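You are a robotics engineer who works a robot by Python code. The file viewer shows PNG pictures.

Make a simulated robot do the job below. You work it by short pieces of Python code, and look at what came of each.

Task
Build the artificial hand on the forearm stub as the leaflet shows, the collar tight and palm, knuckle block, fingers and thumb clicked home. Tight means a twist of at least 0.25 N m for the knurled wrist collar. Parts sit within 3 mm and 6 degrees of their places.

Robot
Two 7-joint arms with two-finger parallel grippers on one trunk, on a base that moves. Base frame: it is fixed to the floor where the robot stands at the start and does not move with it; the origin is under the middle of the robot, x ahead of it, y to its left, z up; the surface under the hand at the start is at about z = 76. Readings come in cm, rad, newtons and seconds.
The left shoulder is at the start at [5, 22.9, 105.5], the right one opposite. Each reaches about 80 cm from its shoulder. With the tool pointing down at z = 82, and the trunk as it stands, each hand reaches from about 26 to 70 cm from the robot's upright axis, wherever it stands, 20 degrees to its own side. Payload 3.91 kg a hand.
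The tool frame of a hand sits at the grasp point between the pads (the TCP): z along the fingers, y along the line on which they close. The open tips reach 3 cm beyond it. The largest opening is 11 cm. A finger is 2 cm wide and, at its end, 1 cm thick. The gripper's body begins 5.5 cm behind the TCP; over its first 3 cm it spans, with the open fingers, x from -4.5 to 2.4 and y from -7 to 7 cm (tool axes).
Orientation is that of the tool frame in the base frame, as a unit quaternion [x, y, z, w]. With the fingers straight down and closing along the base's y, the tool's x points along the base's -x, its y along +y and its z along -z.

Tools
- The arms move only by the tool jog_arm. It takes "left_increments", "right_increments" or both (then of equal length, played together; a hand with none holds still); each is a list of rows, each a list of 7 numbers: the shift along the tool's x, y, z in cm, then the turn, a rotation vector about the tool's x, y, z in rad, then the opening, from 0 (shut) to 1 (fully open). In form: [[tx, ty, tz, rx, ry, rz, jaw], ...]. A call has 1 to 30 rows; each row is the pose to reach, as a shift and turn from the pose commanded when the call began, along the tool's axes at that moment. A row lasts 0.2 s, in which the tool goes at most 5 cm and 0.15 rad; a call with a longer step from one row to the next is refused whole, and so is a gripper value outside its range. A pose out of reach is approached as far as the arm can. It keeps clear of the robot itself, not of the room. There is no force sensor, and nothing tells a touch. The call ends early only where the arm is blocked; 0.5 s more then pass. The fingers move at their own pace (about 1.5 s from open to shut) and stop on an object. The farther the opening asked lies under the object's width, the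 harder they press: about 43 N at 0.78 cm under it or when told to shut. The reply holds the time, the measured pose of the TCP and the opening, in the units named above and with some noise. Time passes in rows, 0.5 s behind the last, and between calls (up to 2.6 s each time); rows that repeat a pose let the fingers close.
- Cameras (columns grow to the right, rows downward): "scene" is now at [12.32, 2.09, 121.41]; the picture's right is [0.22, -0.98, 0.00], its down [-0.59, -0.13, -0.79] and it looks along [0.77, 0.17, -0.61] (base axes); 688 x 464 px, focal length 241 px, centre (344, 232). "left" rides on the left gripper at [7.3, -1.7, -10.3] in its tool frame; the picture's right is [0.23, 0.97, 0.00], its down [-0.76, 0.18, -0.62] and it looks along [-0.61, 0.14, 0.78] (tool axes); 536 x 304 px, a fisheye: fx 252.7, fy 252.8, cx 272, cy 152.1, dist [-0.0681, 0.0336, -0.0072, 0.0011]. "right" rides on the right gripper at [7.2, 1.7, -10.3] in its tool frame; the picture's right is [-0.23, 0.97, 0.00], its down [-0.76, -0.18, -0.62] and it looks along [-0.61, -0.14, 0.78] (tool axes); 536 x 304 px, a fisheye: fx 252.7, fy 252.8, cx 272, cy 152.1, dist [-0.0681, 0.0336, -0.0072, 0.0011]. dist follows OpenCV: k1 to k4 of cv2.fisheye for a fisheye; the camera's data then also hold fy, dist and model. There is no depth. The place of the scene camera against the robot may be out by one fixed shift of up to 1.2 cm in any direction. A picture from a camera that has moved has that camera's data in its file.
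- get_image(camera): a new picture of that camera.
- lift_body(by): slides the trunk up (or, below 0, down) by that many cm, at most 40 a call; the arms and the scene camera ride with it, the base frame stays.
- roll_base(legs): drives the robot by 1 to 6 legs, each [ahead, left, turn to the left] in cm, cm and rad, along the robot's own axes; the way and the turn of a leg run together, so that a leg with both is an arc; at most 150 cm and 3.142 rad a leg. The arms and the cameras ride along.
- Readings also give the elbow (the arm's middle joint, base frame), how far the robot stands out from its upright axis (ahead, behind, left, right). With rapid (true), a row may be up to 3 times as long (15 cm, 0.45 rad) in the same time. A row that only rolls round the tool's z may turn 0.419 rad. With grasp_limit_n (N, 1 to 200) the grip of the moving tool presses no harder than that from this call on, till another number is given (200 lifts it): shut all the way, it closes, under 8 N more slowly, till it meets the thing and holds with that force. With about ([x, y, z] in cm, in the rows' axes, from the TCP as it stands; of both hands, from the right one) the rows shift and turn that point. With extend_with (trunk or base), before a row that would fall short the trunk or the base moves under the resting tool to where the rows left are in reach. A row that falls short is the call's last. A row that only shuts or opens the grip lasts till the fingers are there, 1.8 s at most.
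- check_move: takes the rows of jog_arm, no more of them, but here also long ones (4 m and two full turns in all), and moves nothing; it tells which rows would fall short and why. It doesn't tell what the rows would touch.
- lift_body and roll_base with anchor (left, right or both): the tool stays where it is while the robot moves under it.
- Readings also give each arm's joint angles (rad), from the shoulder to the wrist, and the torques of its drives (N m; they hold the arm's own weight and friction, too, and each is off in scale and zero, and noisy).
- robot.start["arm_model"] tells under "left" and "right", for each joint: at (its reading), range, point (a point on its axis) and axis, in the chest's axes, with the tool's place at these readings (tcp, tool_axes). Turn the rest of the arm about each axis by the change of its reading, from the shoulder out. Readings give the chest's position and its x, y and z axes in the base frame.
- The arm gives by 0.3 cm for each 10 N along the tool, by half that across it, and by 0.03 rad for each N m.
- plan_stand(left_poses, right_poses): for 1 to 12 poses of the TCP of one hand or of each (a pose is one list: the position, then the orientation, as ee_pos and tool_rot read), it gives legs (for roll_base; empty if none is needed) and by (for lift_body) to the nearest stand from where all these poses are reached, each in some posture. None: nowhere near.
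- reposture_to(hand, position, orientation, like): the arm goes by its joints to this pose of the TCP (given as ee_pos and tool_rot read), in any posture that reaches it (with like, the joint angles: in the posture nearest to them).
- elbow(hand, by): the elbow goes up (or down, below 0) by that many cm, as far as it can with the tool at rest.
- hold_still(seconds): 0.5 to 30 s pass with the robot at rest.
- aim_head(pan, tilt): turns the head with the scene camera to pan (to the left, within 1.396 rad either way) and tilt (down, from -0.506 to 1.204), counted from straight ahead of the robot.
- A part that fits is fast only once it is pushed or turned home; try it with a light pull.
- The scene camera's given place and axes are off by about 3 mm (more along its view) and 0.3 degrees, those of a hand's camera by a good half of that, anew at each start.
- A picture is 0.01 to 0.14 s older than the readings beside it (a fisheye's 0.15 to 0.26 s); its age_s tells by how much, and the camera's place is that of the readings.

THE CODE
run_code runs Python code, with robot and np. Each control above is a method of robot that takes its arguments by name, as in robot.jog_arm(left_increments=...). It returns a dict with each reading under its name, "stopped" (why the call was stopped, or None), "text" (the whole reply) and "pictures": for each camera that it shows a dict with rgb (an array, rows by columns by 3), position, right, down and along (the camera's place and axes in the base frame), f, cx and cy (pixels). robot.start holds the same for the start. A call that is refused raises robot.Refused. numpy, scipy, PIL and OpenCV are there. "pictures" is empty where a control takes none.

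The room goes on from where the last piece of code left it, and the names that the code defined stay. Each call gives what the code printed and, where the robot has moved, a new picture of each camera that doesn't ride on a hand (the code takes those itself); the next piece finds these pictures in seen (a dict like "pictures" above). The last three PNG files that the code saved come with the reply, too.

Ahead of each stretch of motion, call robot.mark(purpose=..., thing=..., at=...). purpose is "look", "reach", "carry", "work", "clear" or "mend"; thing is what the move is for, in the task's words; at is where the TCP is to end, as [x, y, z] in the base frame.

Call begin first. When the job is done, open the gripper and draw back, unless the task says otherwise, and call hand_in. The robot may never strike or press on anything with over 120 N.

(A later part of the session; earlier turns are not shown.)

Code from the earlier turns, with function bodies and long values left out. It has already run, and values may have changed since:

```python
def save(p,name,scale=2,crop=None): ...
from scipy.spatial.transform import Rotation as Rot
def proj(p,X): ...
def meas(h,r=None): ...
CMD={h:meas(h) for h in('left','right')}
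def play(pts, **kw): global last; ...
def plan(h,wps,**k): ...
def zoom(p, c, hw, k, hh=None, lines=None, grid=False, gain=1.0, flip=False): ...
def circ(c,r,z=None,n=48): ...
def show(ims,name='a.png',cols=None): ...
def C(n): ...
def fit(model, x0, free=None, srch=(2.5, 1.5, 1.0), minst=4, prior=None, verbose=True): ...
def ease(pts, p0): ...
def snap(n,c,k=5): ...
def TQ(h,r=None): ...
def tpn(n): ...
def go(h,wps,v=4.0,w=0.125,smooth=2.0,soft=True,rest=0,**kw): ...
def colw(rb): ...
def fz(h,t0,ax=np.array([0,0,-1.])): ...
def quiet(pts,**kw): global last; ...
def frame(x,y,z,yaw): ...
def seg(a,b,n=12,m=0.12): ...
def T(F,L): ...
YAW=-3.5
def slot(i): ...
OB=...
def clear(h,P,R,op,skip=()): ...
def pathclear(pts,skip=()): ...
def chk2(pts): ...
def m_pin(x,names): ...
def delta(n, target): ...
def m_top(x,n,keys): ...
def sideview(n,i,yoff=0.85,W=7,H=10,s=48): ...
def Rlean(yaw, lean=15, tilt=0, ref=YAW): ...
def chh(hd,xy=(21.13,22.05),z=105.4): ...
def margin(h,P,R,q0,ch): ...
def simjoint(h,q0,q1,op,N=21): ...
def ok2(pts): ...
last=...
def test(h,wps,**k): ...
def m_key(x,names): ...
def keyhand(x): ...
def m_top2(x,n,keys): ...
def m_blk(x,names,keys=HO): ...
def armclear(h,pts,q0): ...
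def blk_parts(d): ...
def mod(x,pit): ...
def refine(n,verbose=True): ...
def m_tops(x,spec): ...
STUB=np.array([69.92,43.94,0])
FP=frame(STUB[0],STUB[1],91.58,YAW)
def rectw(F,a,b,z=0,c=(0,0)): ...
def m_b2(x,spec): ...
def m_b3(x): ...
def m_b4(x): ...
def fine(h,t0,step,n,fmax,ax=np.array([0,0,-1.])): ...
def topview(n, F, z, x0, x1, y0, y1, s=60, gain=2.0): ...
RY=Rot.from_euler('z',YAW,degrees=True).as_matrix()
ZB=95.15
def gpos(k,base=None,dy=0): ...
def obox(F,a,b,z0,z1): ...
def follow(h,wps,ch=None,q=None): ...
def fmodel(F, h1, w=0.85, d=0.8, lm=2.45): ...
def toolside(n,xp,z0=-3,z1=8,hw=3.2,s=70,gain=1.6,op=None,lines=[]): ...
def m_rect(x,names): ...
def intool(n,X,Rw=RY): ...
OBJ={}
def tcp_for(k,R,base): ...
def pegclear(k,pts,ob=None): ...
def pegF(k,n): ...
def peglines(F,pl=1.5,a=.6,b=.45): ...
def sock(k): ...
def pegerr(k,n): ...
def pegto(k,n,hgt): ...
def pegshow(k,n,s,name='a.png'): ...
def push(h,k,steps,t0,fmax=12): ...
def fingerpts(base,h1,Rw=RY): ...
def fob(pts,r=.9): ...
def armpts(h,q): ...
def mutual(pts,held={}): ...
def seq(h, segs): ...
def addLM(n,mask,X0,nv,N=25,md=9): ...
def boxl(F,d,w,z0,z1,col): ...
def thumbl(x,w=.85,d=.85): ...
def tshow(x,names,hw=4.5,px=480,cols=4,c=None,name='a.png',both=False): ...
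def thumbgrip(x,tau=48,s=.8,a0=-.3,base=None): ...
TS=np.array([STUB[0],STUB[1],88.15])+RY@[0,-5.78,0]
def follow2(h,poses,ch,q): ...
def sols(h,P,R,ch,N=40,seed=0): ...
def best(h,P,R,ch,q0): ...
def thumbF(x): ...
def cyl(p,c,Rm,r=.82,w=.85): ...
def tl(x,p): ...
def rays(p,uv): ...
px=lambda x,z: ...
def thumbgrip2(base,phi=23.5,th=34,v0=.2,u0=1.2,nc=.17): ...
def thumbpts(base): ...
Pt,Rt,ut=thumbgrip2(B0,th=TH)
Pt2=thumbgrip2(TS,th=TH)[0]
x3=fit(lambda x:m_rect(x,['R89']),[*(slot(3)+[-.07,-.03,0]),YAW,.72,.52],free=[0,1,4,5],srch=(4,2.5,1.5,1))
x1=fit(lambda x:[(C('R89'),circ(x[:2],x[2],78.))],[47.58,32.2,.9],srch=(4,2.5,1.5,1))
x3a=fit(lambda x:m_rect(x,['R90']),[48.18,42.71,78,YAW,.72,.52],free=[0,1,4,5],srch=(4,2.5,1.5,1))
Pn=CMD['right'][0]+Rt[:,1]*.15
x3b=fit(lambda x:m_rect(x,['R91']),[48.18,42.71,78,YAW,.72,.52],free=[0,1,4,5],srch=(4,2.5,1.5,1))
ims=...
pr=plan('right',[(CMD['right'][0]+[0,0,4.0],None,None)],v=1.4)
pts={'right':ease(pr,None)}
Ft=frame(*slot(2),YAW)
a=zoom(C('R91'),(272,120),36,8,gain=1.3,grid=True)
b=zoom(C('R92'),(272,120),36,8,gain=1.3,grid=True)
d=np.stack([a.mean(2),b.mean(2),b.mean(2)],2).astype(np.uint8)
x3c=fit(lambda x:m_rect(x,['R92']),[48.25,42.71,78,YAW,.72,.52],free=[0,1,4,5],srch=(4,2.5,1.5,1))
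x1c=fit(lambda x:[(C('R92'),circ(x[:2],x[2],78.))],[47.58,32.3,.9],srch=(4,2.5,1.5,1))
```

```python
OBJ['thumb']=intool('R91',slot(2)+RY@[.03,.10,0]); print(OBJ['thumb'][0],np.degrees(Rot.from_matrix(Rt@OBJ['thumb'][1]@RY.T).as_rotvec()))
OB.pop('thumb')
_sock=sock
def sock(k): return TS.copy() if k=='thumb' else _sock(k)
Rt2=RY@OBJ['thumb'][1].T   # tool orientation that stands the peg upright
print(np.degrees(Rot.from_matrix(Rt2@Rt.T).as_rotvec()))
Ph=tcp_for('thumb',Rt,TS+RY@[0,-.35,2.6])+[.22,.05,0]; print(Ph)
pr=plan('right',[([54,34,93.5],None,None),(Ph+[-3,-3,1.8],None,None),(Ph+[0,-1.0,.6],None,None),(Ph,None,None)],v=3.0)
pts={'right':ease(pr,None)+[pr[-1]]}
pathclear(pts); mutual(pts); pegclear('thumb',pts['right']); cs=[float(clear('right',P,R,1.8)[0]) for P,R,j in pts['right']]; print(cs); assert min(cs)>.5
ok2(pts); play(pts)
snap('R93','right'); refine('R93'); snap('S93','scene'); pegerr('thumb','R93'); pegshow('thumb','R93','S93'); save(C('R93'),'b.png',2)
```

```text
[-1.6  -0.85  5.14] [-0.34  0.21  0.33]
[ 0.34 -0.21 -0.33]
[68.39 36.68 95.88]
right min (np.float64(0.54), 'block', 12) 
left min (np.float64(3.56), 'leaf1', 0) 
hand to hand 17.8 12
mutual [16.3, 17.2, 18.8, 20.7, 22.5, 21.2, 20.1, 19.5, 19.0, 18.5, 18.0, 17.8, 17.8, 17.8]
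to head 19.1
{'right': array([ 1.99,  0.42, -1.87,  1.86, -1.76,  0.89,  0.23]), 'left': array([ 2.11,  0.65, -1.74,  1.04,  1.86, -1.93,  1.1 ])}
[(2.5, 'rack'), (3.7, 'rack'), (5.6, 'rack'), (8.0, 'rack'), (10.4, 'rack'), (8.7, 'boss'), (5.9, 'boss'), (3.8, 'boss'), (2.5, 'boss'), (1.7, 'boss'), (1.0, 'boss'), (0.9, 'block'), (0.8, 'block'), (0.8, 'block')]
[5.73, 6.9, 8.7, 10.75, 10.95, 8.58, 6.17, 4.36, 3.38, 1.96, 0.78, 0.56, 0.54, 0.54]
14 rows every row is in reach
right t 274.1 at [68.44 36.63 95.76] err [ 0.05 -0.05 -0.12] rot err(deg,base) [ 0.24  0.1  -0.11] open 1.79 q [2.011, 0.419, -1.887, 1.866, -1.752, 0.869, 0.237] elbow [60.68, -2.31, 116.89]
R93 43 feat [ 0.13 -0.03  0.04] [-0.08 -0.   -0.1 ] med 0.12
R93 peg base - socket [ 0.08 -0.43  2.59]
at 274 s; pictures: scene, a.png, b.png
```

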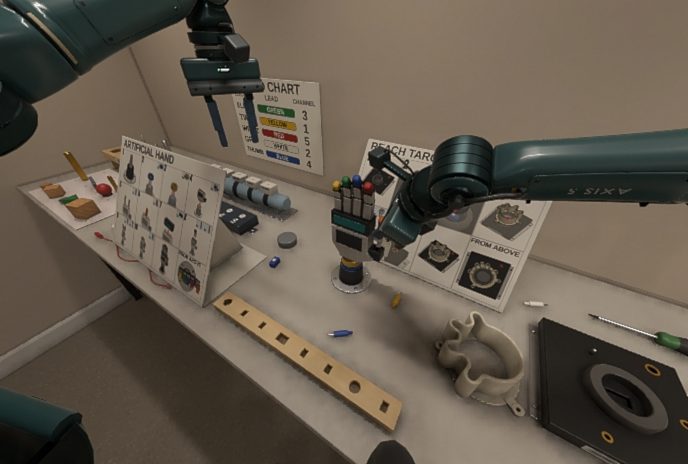

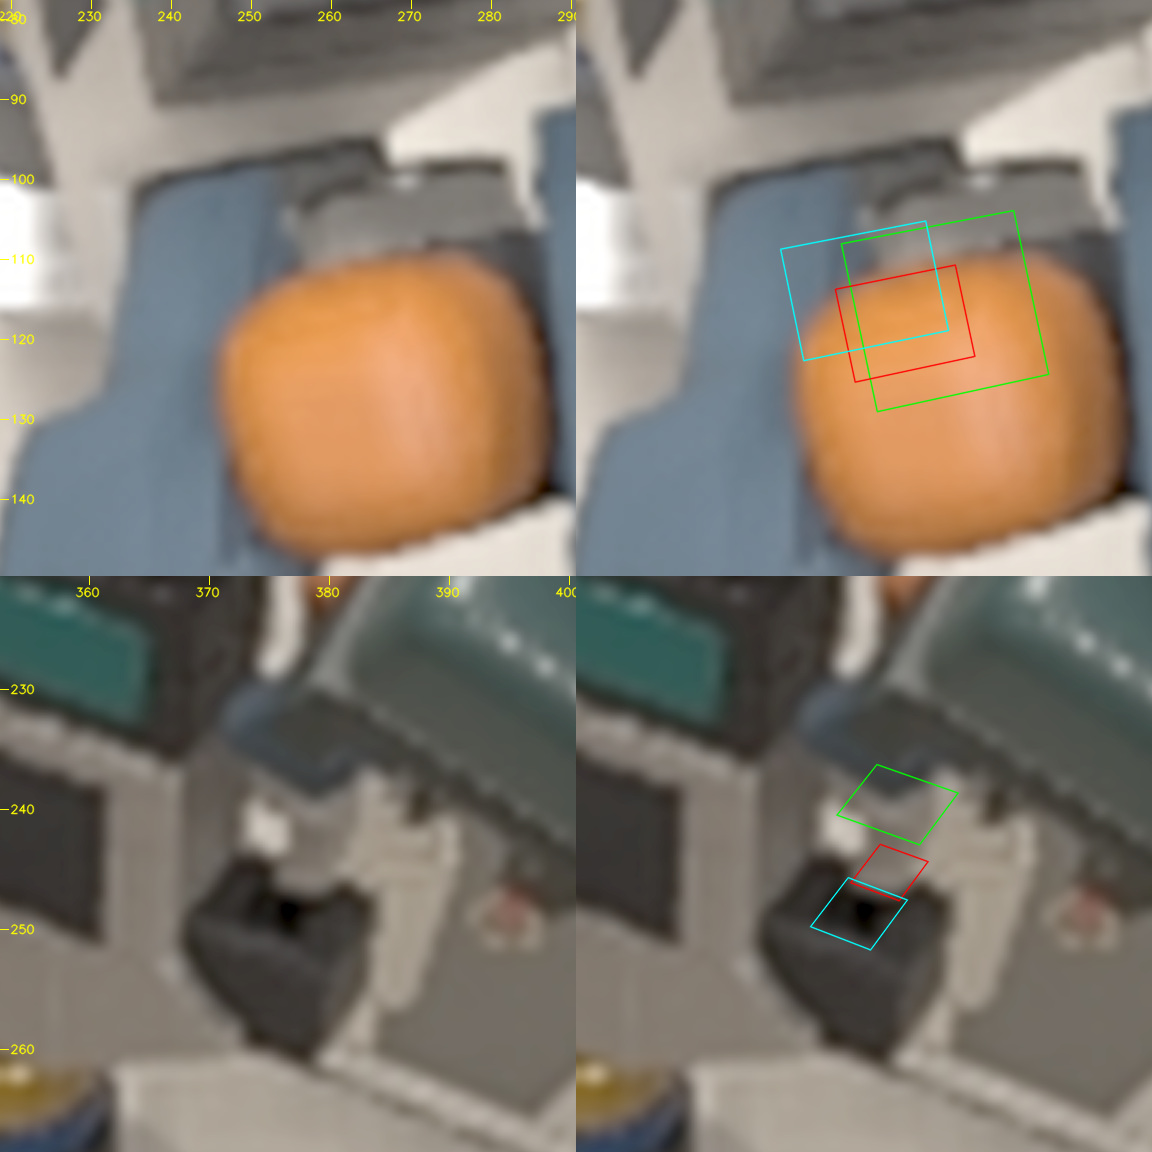

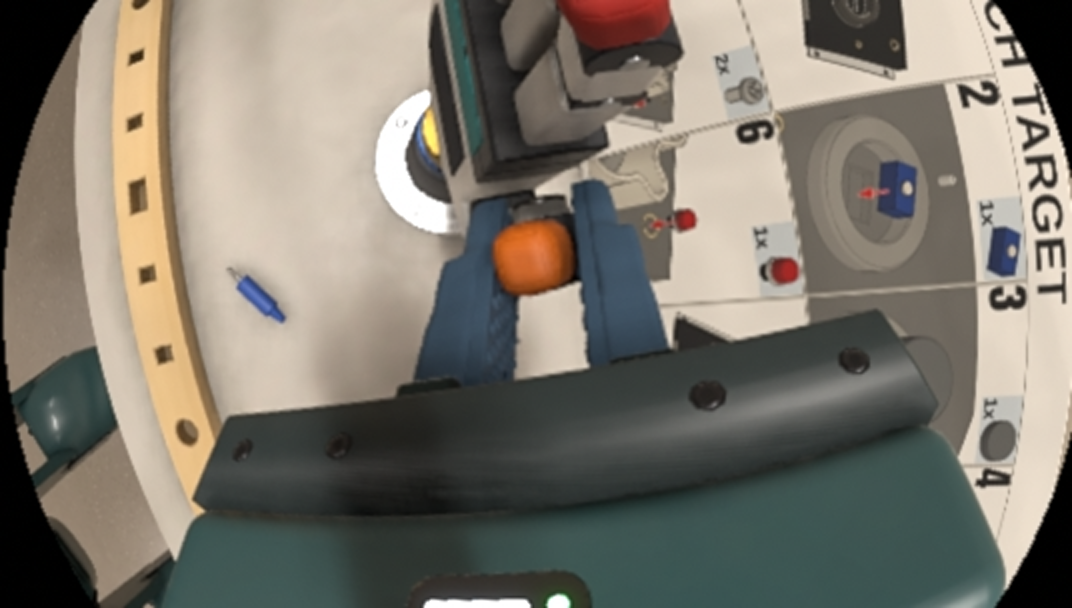

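```python
show([topview('R93',FP,88.15,-2.5,2.5,-8,-2,130,1.4),topview('L71',FP,88.15,-2.5,2.5,-8,-2,130,1.4)],'a.png')
p=C('R93'); FBk=frame(*STUB[:2],ZB,YAW); Fbo=frame(*TS,YAW)
L=[T(FBk,np.array([[1.6,4.3,0],[1.6,-4.3,0],[-1.6,-4.3,0],[-1.6,4.3,0]])),T(Fbo,np.array([[1.3,-1.33,0],[1.3,1.33,0],[-1.3,1.33,0],[-1.3,-1.33,0]]))]
show([zoom(p,(265,85),50,8,gain=1.2,lines=l) for l in([],L)],'b.png')
```

```text
at 274 s; pictures: a.png, b.png
```

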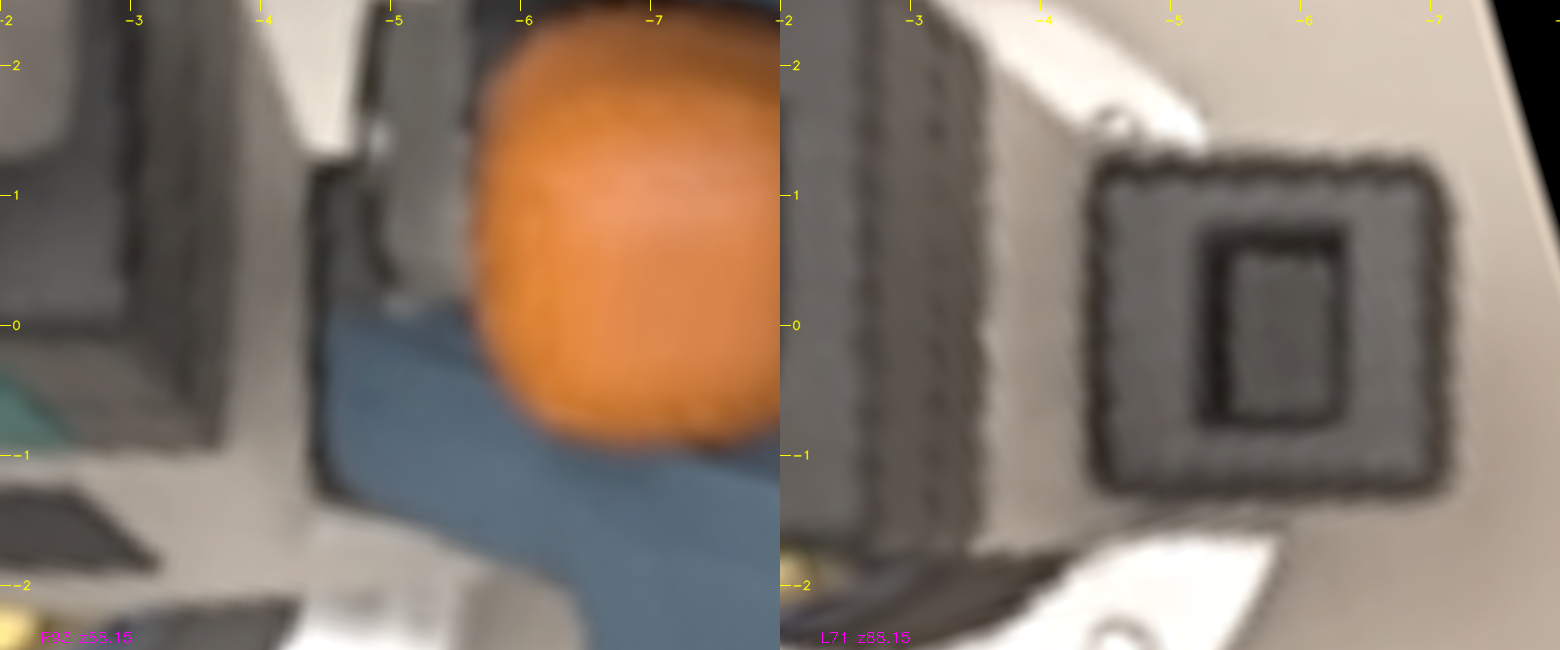

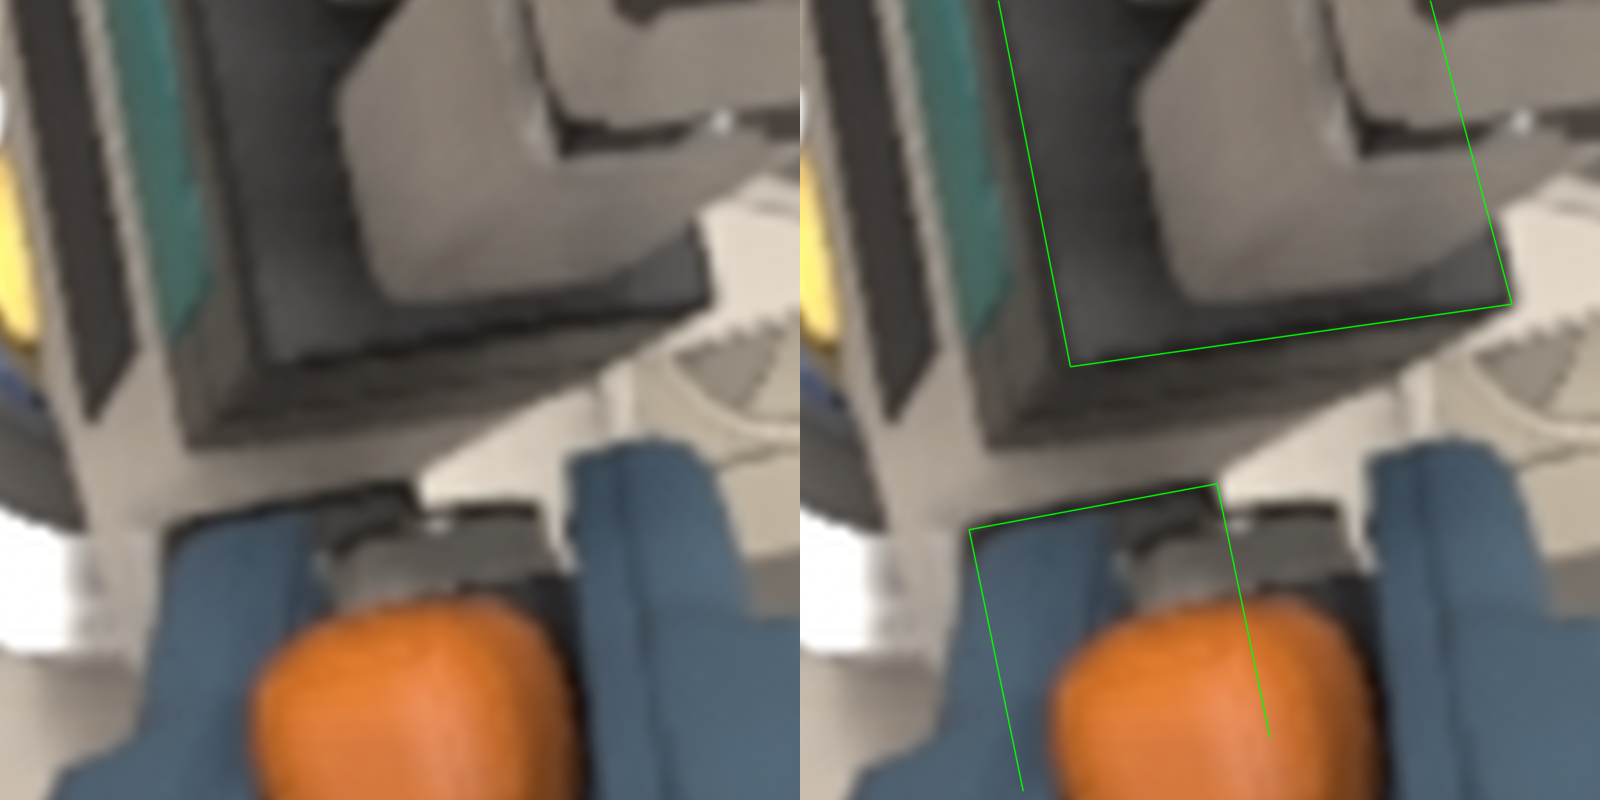

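```python
TS=np.array([STUB[0],STUB[1],88.15])+RY@[-.03,-5.78,0]
go('right',[(pegto('thumb','R93',1.85)+[0,-.04,0],None,None)],v=1,rest=1)
snap('R94','right'); refine('R94'); snap('S94','scene'); pegerr('thumb','R94'); t0=TQ('right'); pegshow('thumb','R94','S94')
show([topview('R94',FP,88.15,-2.5,2.5,-8,-2,130,1.4)],'b.png')
```

```text
right t 275.4 at [68.16 37.03 94.91] err [-0.15 -0.04 -0.23] rot err(deg,base) [ 0.24  0.1  -0.11] open 1.79 q [1.997, 0.403, -1.892, 1.866, -1.778, 0.864, 0.262] elbow [60.52, -1.83, 116.39]
R94 39 feat [ 0.13 -0.07  0.01] [-0.06 -0.1  -0.04] med 0.09
R94 peg base - socket [-0.15 -0.04  1.86]
at 275 s; pictures: scene, a.png, b.png
```

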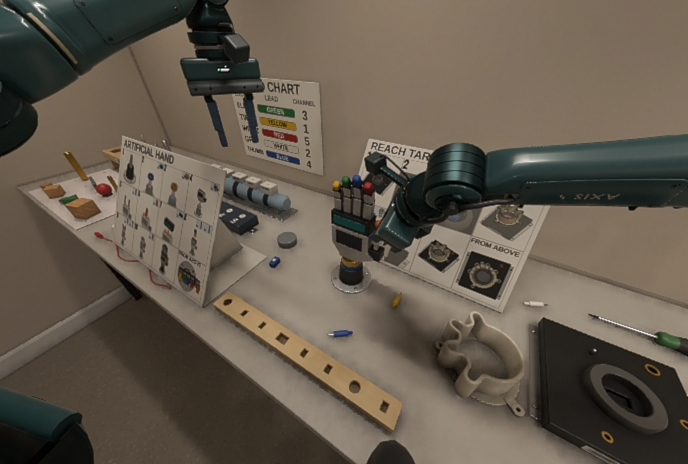

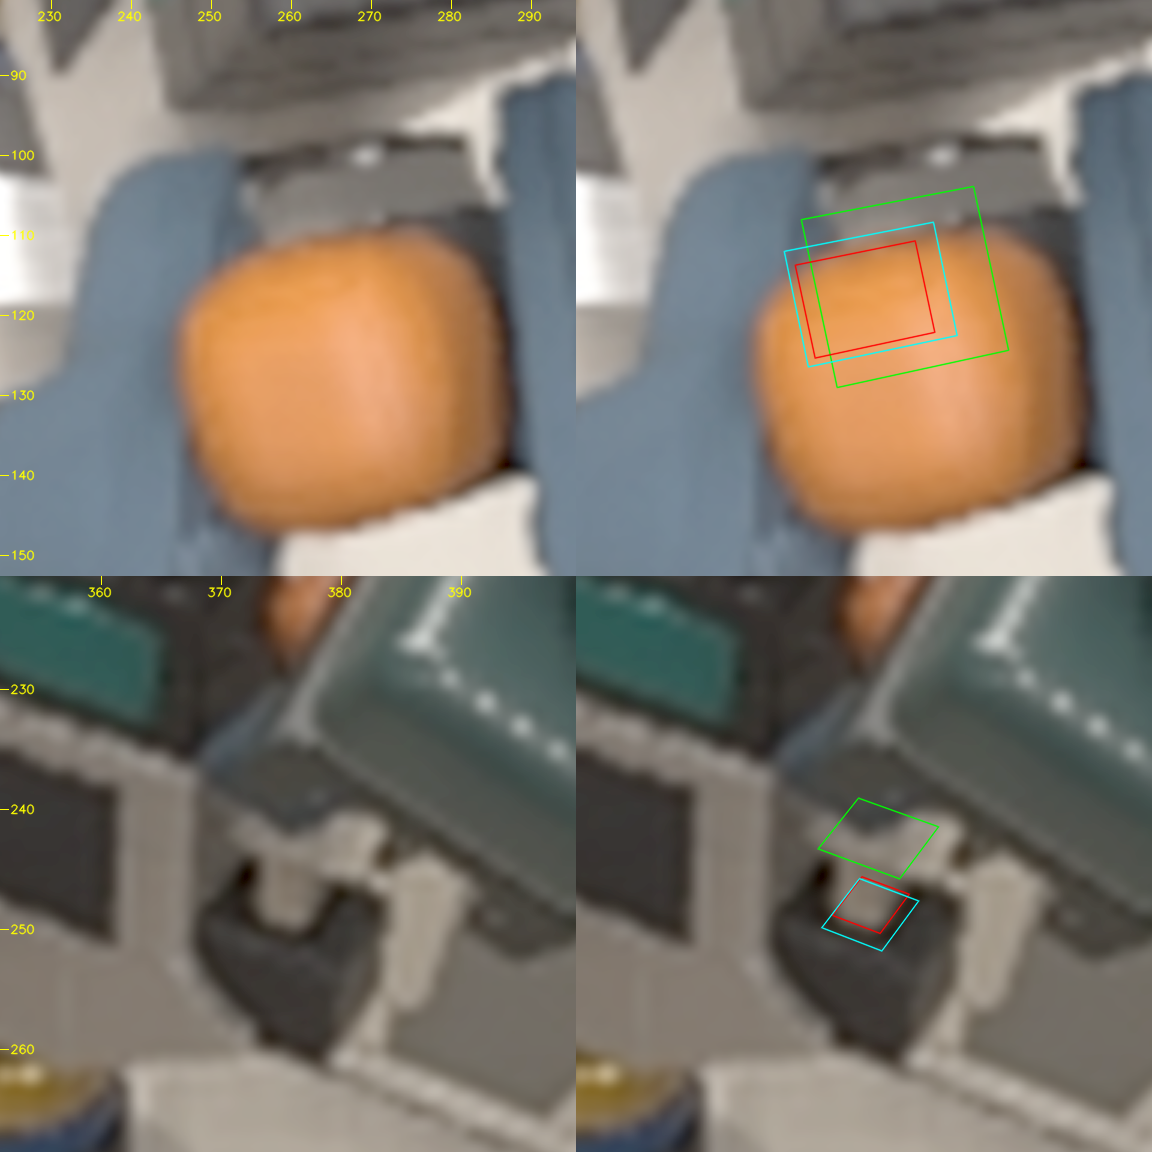

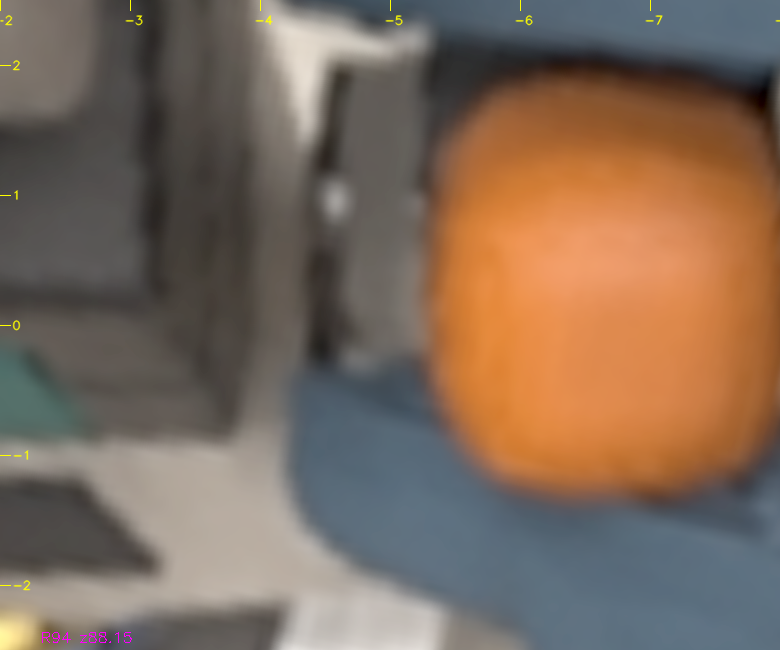

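```python
robot.mark(purpose='work',thing='thumb',at=(CMD['right'][0]-[0,0,1.85]).tolist())
P,R=CMD['right']; d=np.array([.12,-.05,0]); quiet({'right':[(P+d+[0,0,-.15],R,0.0),(P+d+[0,0,-.5],R,0.0),(P+d+[0,0,-.85],R,0.0)]})
f,F=fz('right',t0); snap('R95','right'); refine('R95'); snap('S95','scene'); e=pegerr('thumb','R95'); print(f,F,meas('right')[0],CMD['right'][0]); pegshow('thumb','R95','S95')
```

```text
R95 39 feat [ 0.01  0.06 -0.19] [-0.   -0.14  0.  ] med 0.08
R95 peg base - socket [ 0.03 -0.05  1.45]
4.912504055124374 [-4.21 -2.17 -4.91  0.65 -0.5  -0.07] [68.29 37.1  94.47] [68.43 37.02 94.29]
at 276 s; pictures: scene, a.png
```

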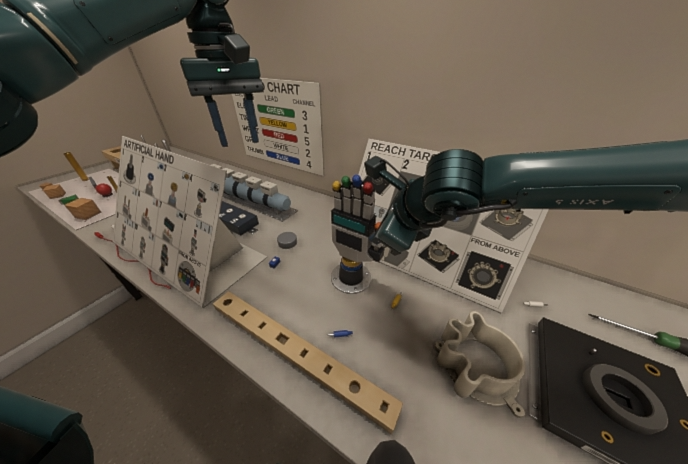

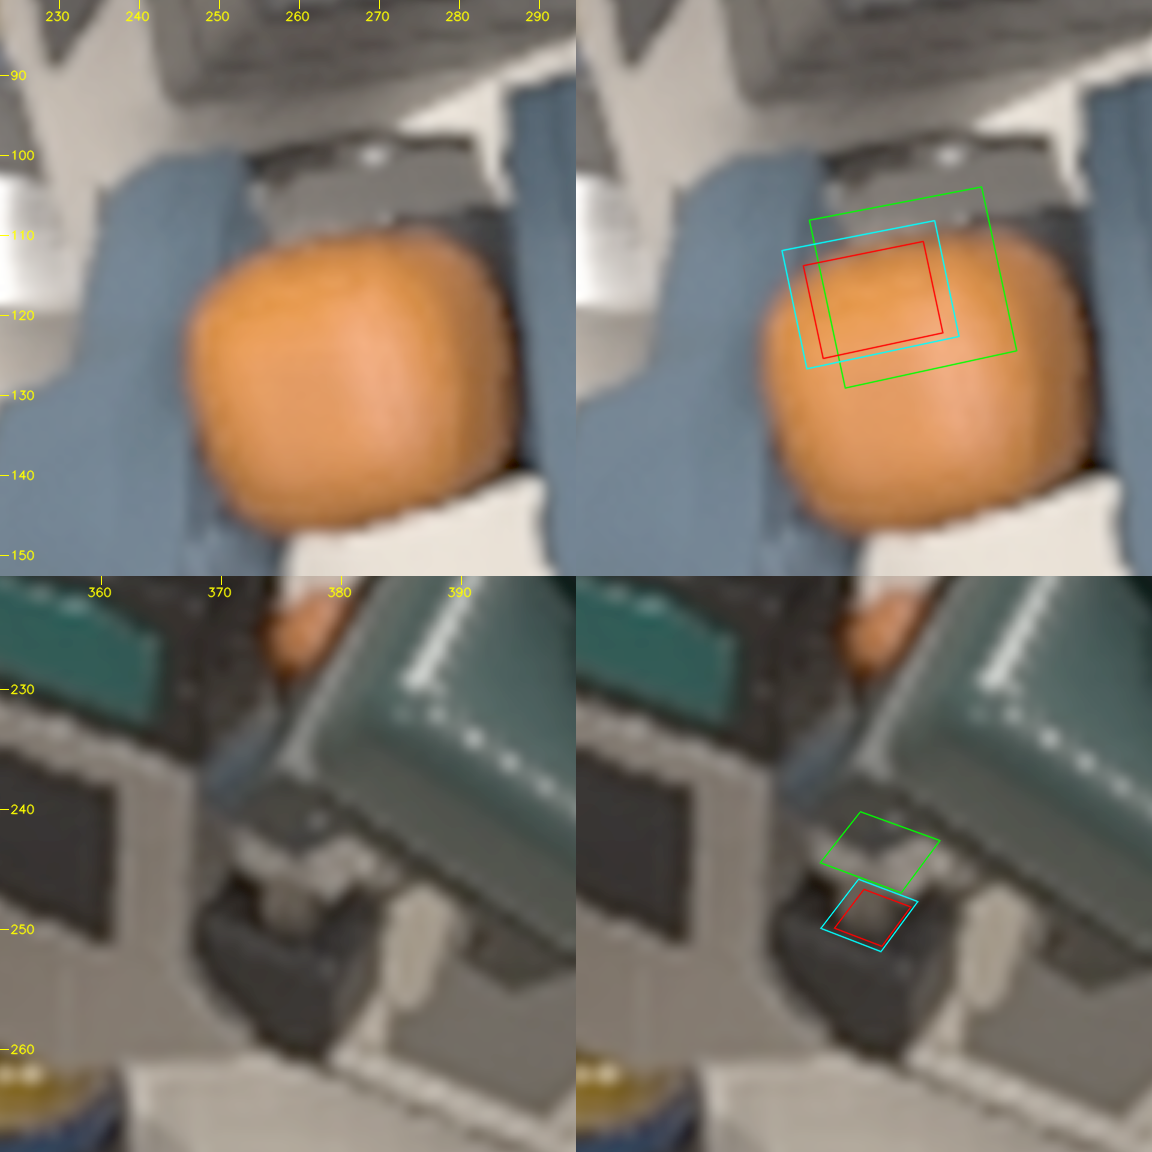

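```python
P,R=CMD['right']; quiet({'right':[(P+[0,-.14,.1],R,0.0),(P+[0,-.14,-.05],R,0.0)]})
f,F=fz('right',t0); snap('R96','right'); refine('R96'); snap('S96','scene'); e=pegerr('thumb','R96'); print(f,F,meas('right')[0],CMD['right'][0]); pegshow('thumb','R96','S96')
```

```text
R96 37 feat [-0.02 -0.08  0.01] [-0.27 -0.19 -0.17] med 0.08
R96 peg base - socket [ 0.09 -0.02  1.18]
4.757204727080342 [-5.1  -4.36 -4.76  0.51 -0.44 -0.08] [68.27 36.98 94.34] [68.43 36.88 94.24]
at 277 s; pictures: scene, a.png
```

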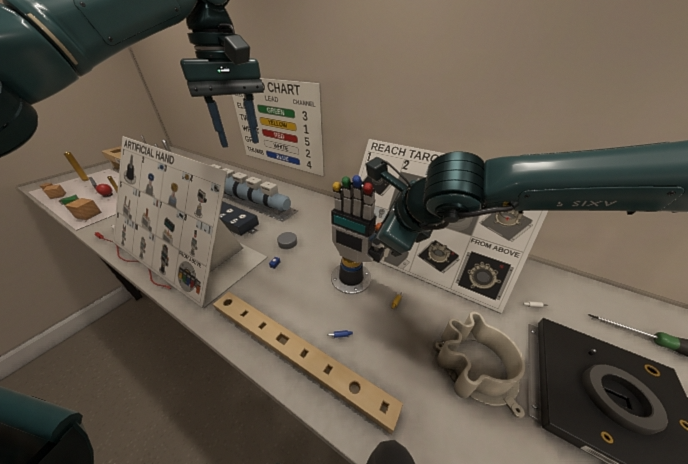

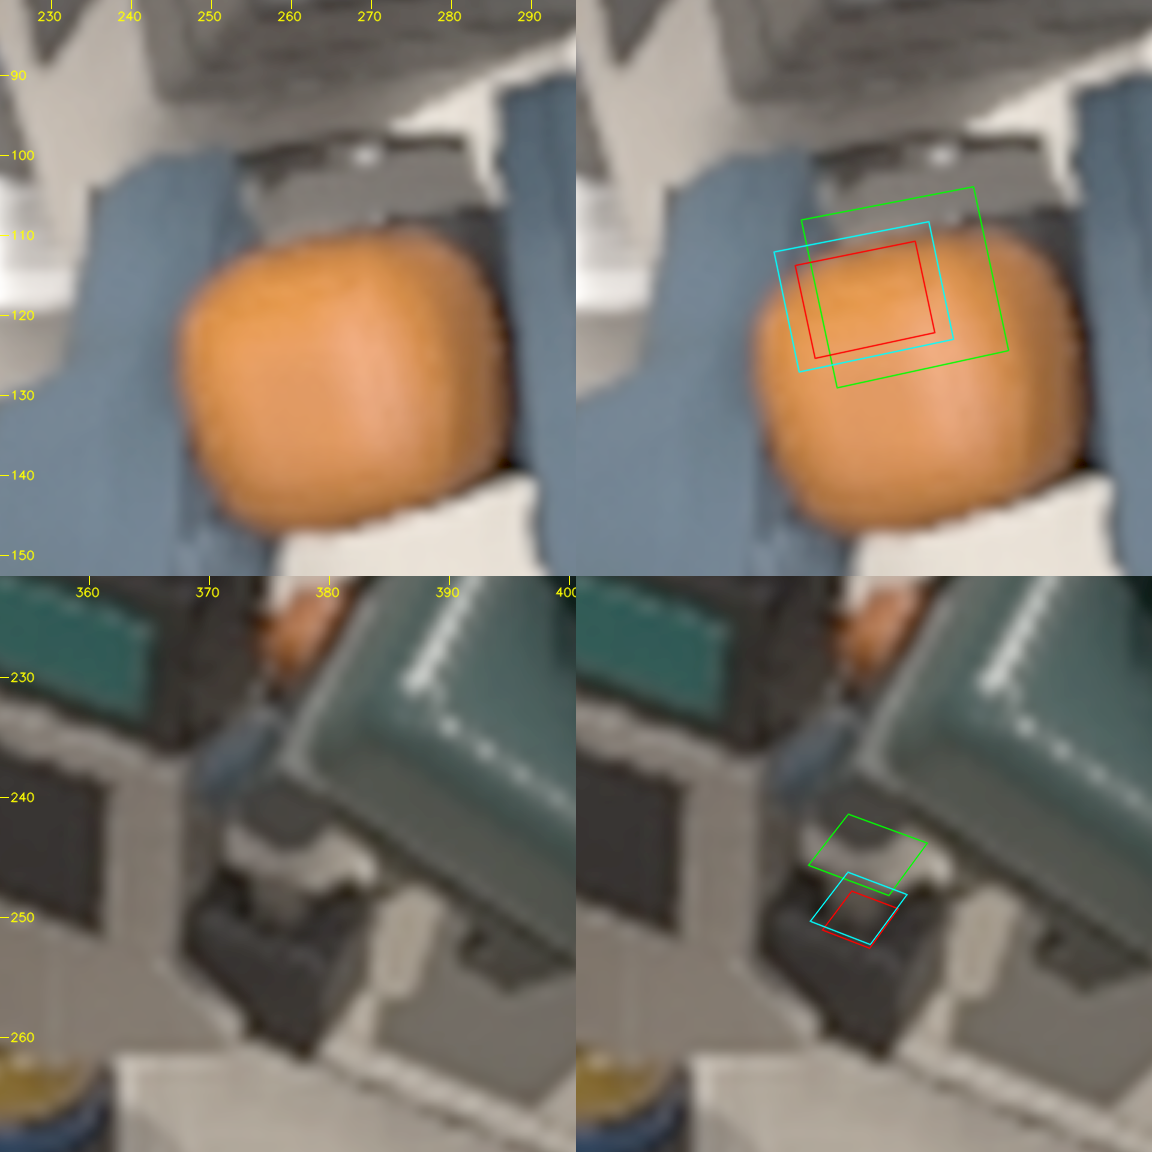

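```python
push('right','thumb',[.7,.6,.4],t0,fmax=17)
snap('R97','right'); refine('R97'); snap('S97','scene'); pegshow('thumb','R97','S97')
```

```text
cmd 93.54 meas [68.32 36.88 93.96] peg [ 0.08 -0.03  1.09] F 12.7 [-3.71 -3.07] open 1.79
cmd 92.94 meas [68.36 36.9  93.38] peg [ 0.07 -0.03  0.46] F 16.8 [-3.26 -3.62] open 1.79
cmd 92.54 meas [68.33 36.88 93.35] peg [ 0.07 -0.03  0.22] F 25.0 [-2.09 -2.49] open 1.79
R97 33 feat [ 0.08 -0.15  0.03] [-0.2  -0.22 -0.12] med 0.09
at 279 s; pictures: scene, a.png
```

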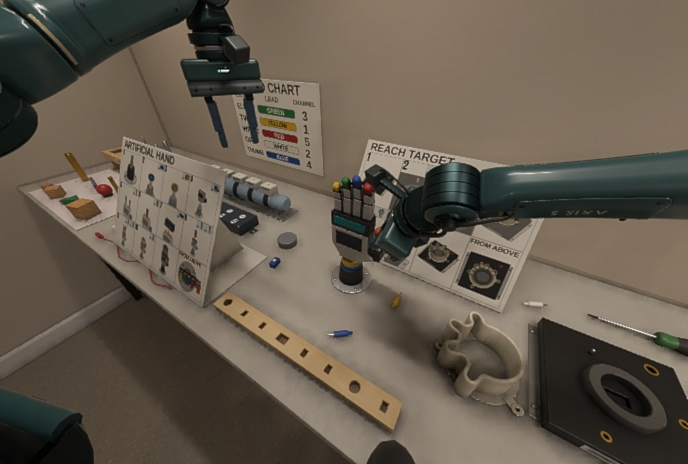

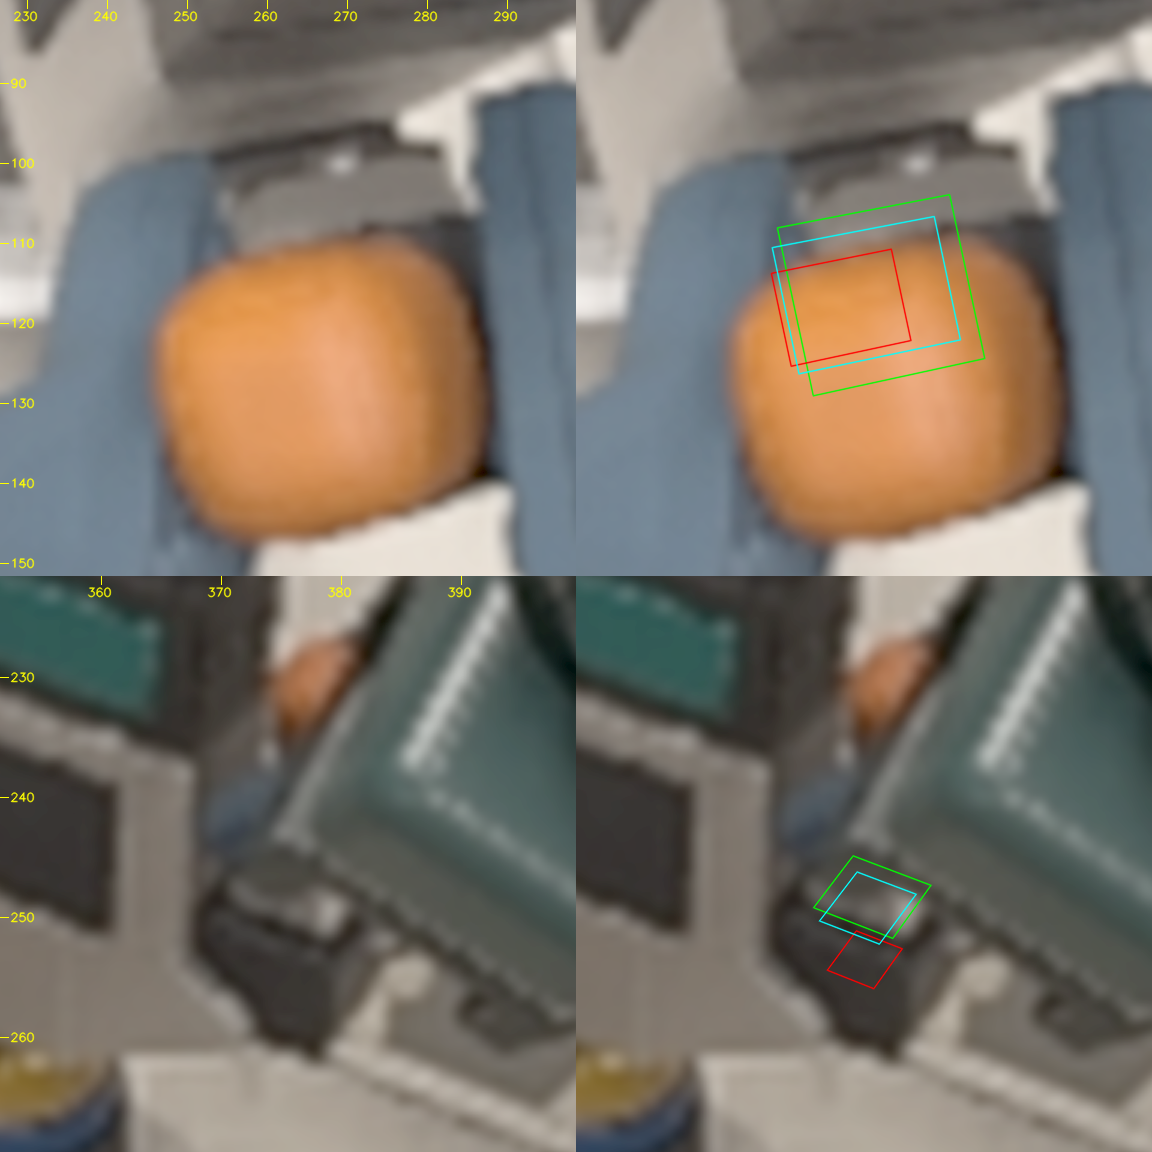

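```python
push('right','thumb',[.3],t0,fmax=40)
snap('R98','right'); refine('R98'); snap('S98','scene'); pegerr('thumb','R98')
for n in('R95','R96','R97','R98'):
    p=C(n); x=fit(lambda x:[(p,T(frame(*x[:4]),seg(a_,b_,10))) for a_,b_ in(([-1.62,-4.3,0],[-1.62,0,0]),([-1.5,-4.3,0],[1.5,-4.3,0]))],[STUB[0],STUB[1],ZB,YAW],free=[0,1],srch=(2,1.5,1))
show([zoom(C(n),(268,100),60,6,gain=1.3,grid=True) for n in('R96','R97','R98')],'a.png')
```

```text
cmd 92.24 meas [68.26 36.9  93.36] peg [ 0.07 -0.04  0.2 ] F 33.0 [-0.43 -2.35] open 1.79
R98 33 feat [ 0.03 -0.16  0.04] [-0.32 -0.17 -0.05] med 0.08
R98 peg base - socket [ 0.07 -0.04  0.2 ]
fit [69.828, 43.857, 95.15, -3.5] n 19 med 0.17
fit [69.828, 43.982, 95.15, -3.5] n 20 med 0.27
fit [69.977, 43.974, 95.15, -3.5] n 18 med 0.3
fit [69.972, 43.966, 95.15, -3.5] n 20 med 0.2
at 279 s; pictures: scene
```

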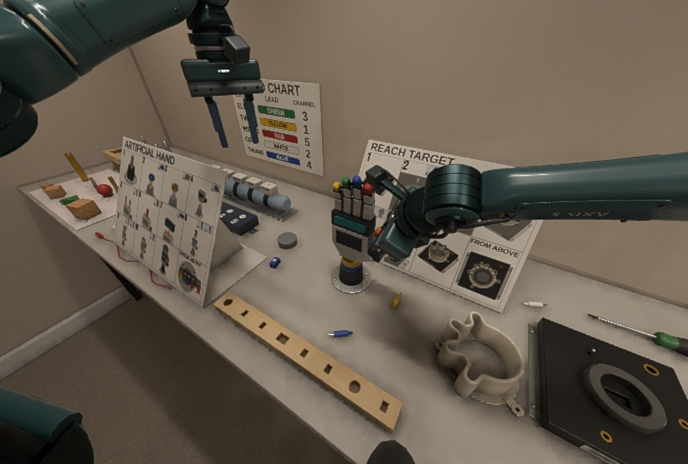

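```python
def bl(z,col):
    F=frame(*TS[:2],z,YAW); return [(T(F,np.array([[1.32,-1.38,0],[1.32,1.38,0],[-1.32,1.38,0],[-1.32,-1.38,0],[1.32,-1.38,0]])),col),(T(F,np.array([[.76,.57,0],[.76,-.57,0],[-.76,-.57,0],[-.76,.57,0],[.76,.57,0]])),col)]
ims=[]
for L in([],bl(88.15,(0,255,0)),bl(88.35,(255,0,0))):
    for n in('R89','R92','R80','S92'):
        p=C(n); k=14 if n[0]=='S' else 9; ims.append(zoom(p,proj(p,TS),int(200/k),k,gain=1.7,lines=L))
show(ims,'a.png',4)
```

```text
at 279 s; pictures: a.png
```

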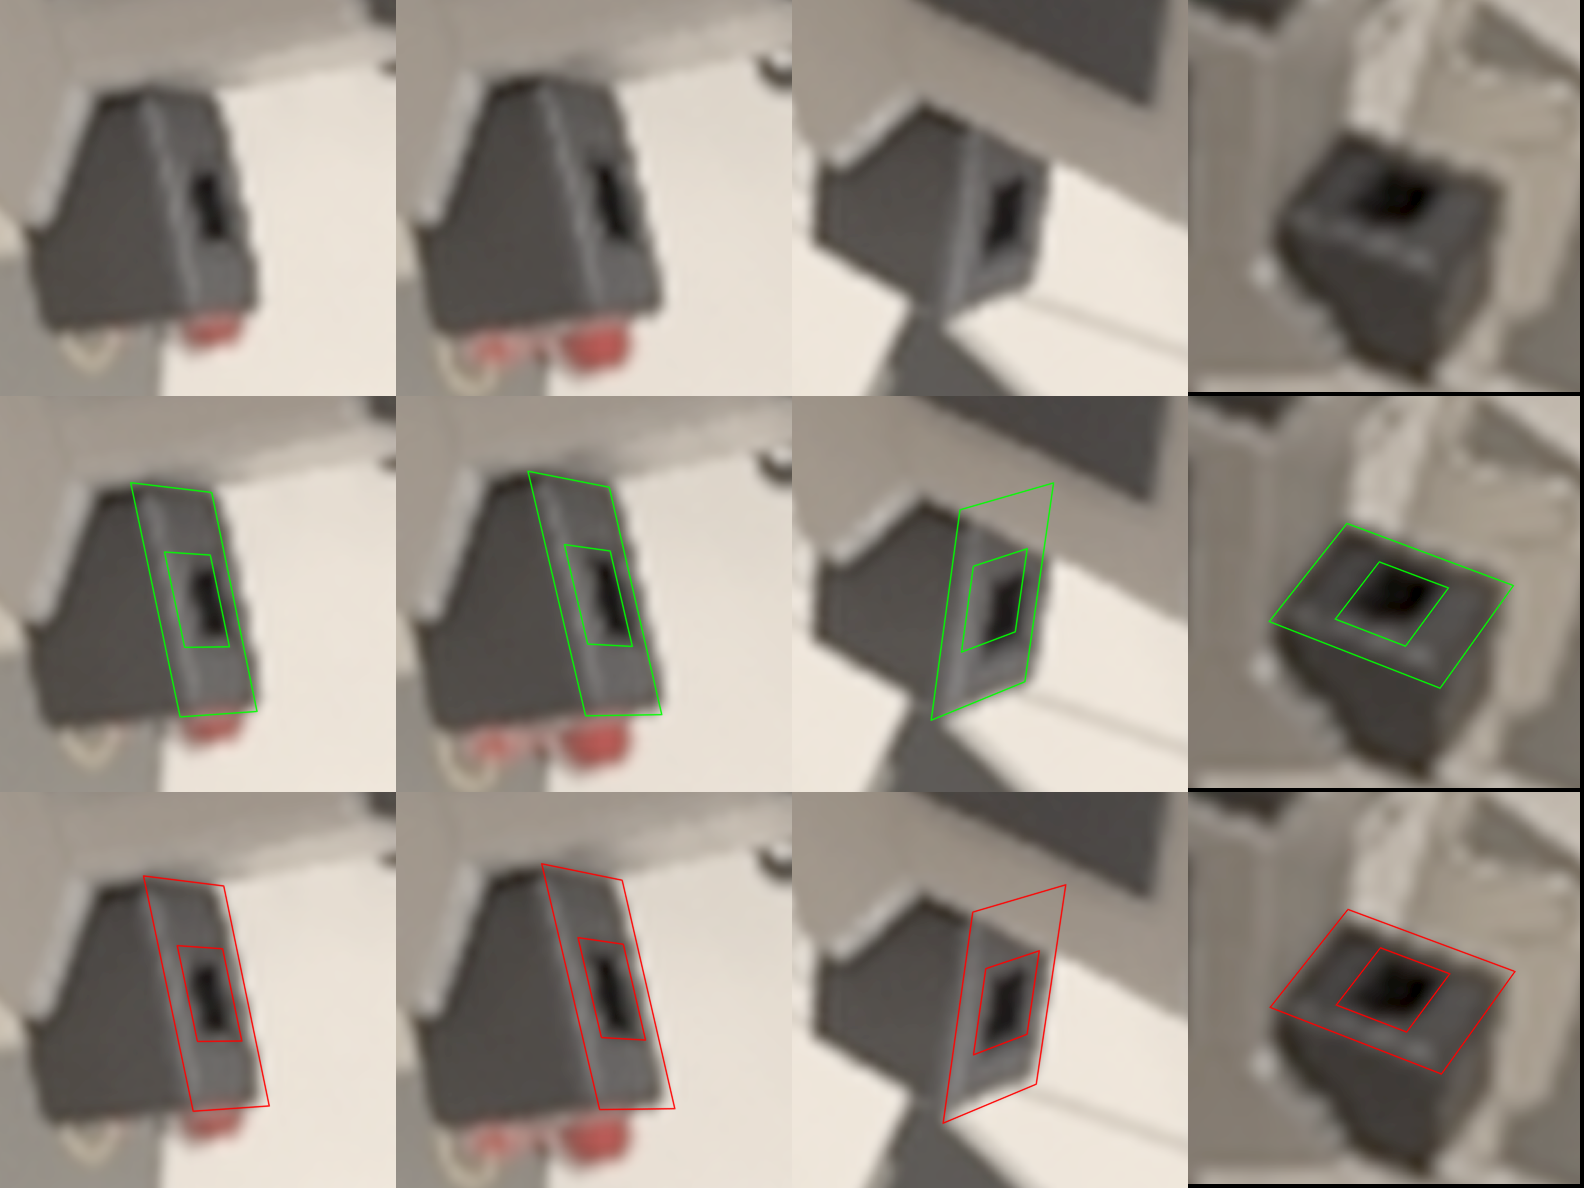

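```python
TS[2]=88.32
push('right','thumb',[-(93.62-CMD['right'][0][2])],t0,fmax=99)
```

```text
cmd 93.62 meas [68.37 37.   93.42] peg [ 0.09 -0.02  0.06] F -2.8 [-5.74 -4.45] open 1.79
at 280 s; pictures: scene
```

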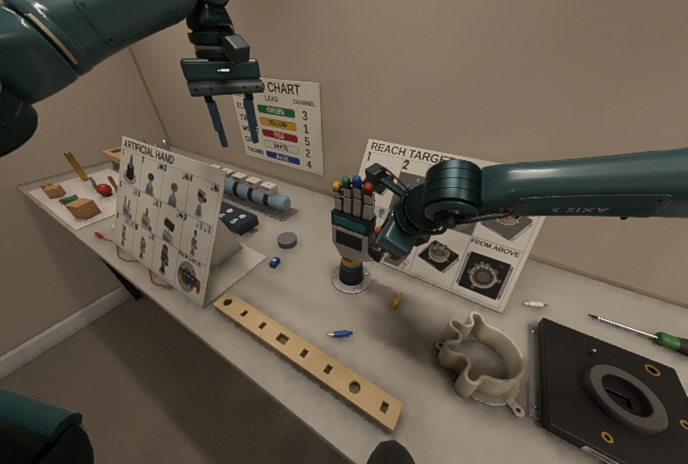

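```python
push('right','thumb',[-.18],t0,fmax=99)
```

```text
cmd 93.8 meas [68.39 37.03 93.44] peg [ 0.08 -0.02  0.07] F -7.3 [-5.18 -3.55] open 1.79
at 280 s; pictures: scene
```

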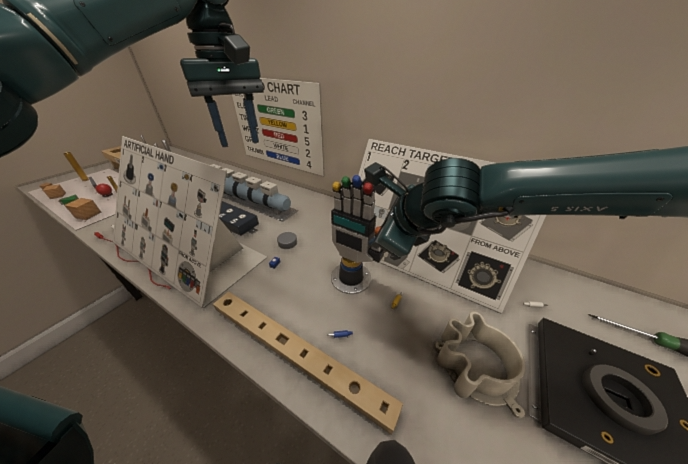

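```python
OB['thumb']=fob(thumbpts(TS),.85)
P0=np.array([68.38,36.95,93.52]); WE=np.array([62.5,26.5,102.5])
w=[(P0-Rt[:,2]*8,None,None),(WE,None,None)]
assert 'every row' in test('right',w)[1]
robot.mark(purpose='clear',thing='thumb',at=WE.tolist())
quiet({'right':[(P0,Rt,0.0),(P0,Rt,0.42),(P0,Rt,.42)]}); print(last['right_opening']); assert last['right_opening']>3.8
pr=plan('right',w,v=2.8); pts={'right':ease(pr,None)}; print([clear('right',P,R,4.6) for P,R,j in pts['right']]); ok2(pts); play(pts)
snap('S99','scene',10); snap('R99','right'); snap('L99','left')
p=C('S99'); show([zoom(p,proj(p,[69.9,43,91]),50,8,hh=68,gain=1.5)],'a.png'); save(C('R99'),'b.png',2); save(p,'c.png',2)
```

```text
4.57
[(np.float64(0.46), 'block'), (np.float64(1.05), 'thumb'), (np.float64(1.34), 'thumb'), (np.float64(3.45), 'thumb'), (np.float64(5.98), 'thumb'), (np.float64(8.39), 'thumb'), (np.float64(10.12), 'thumb'), (np.float64(10.41), 'thumb'), (np.float64(10.45), 'thumb')]
9 rows every row is in reach
right t 283.5 at [ 62.24  26.52 102.48] err [-0.26  0.02 -0.02] rot err(deg,base) [ 0.17 -0.16 -0.11] open 4.57 q [2.238, 0.754, -1.82, 2.218, -1.564, 0.997, 0.194] elbow [55.76, -13.02, 119.34]
at 283 s; pictures: scene, a.png, b.png, c.png
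```

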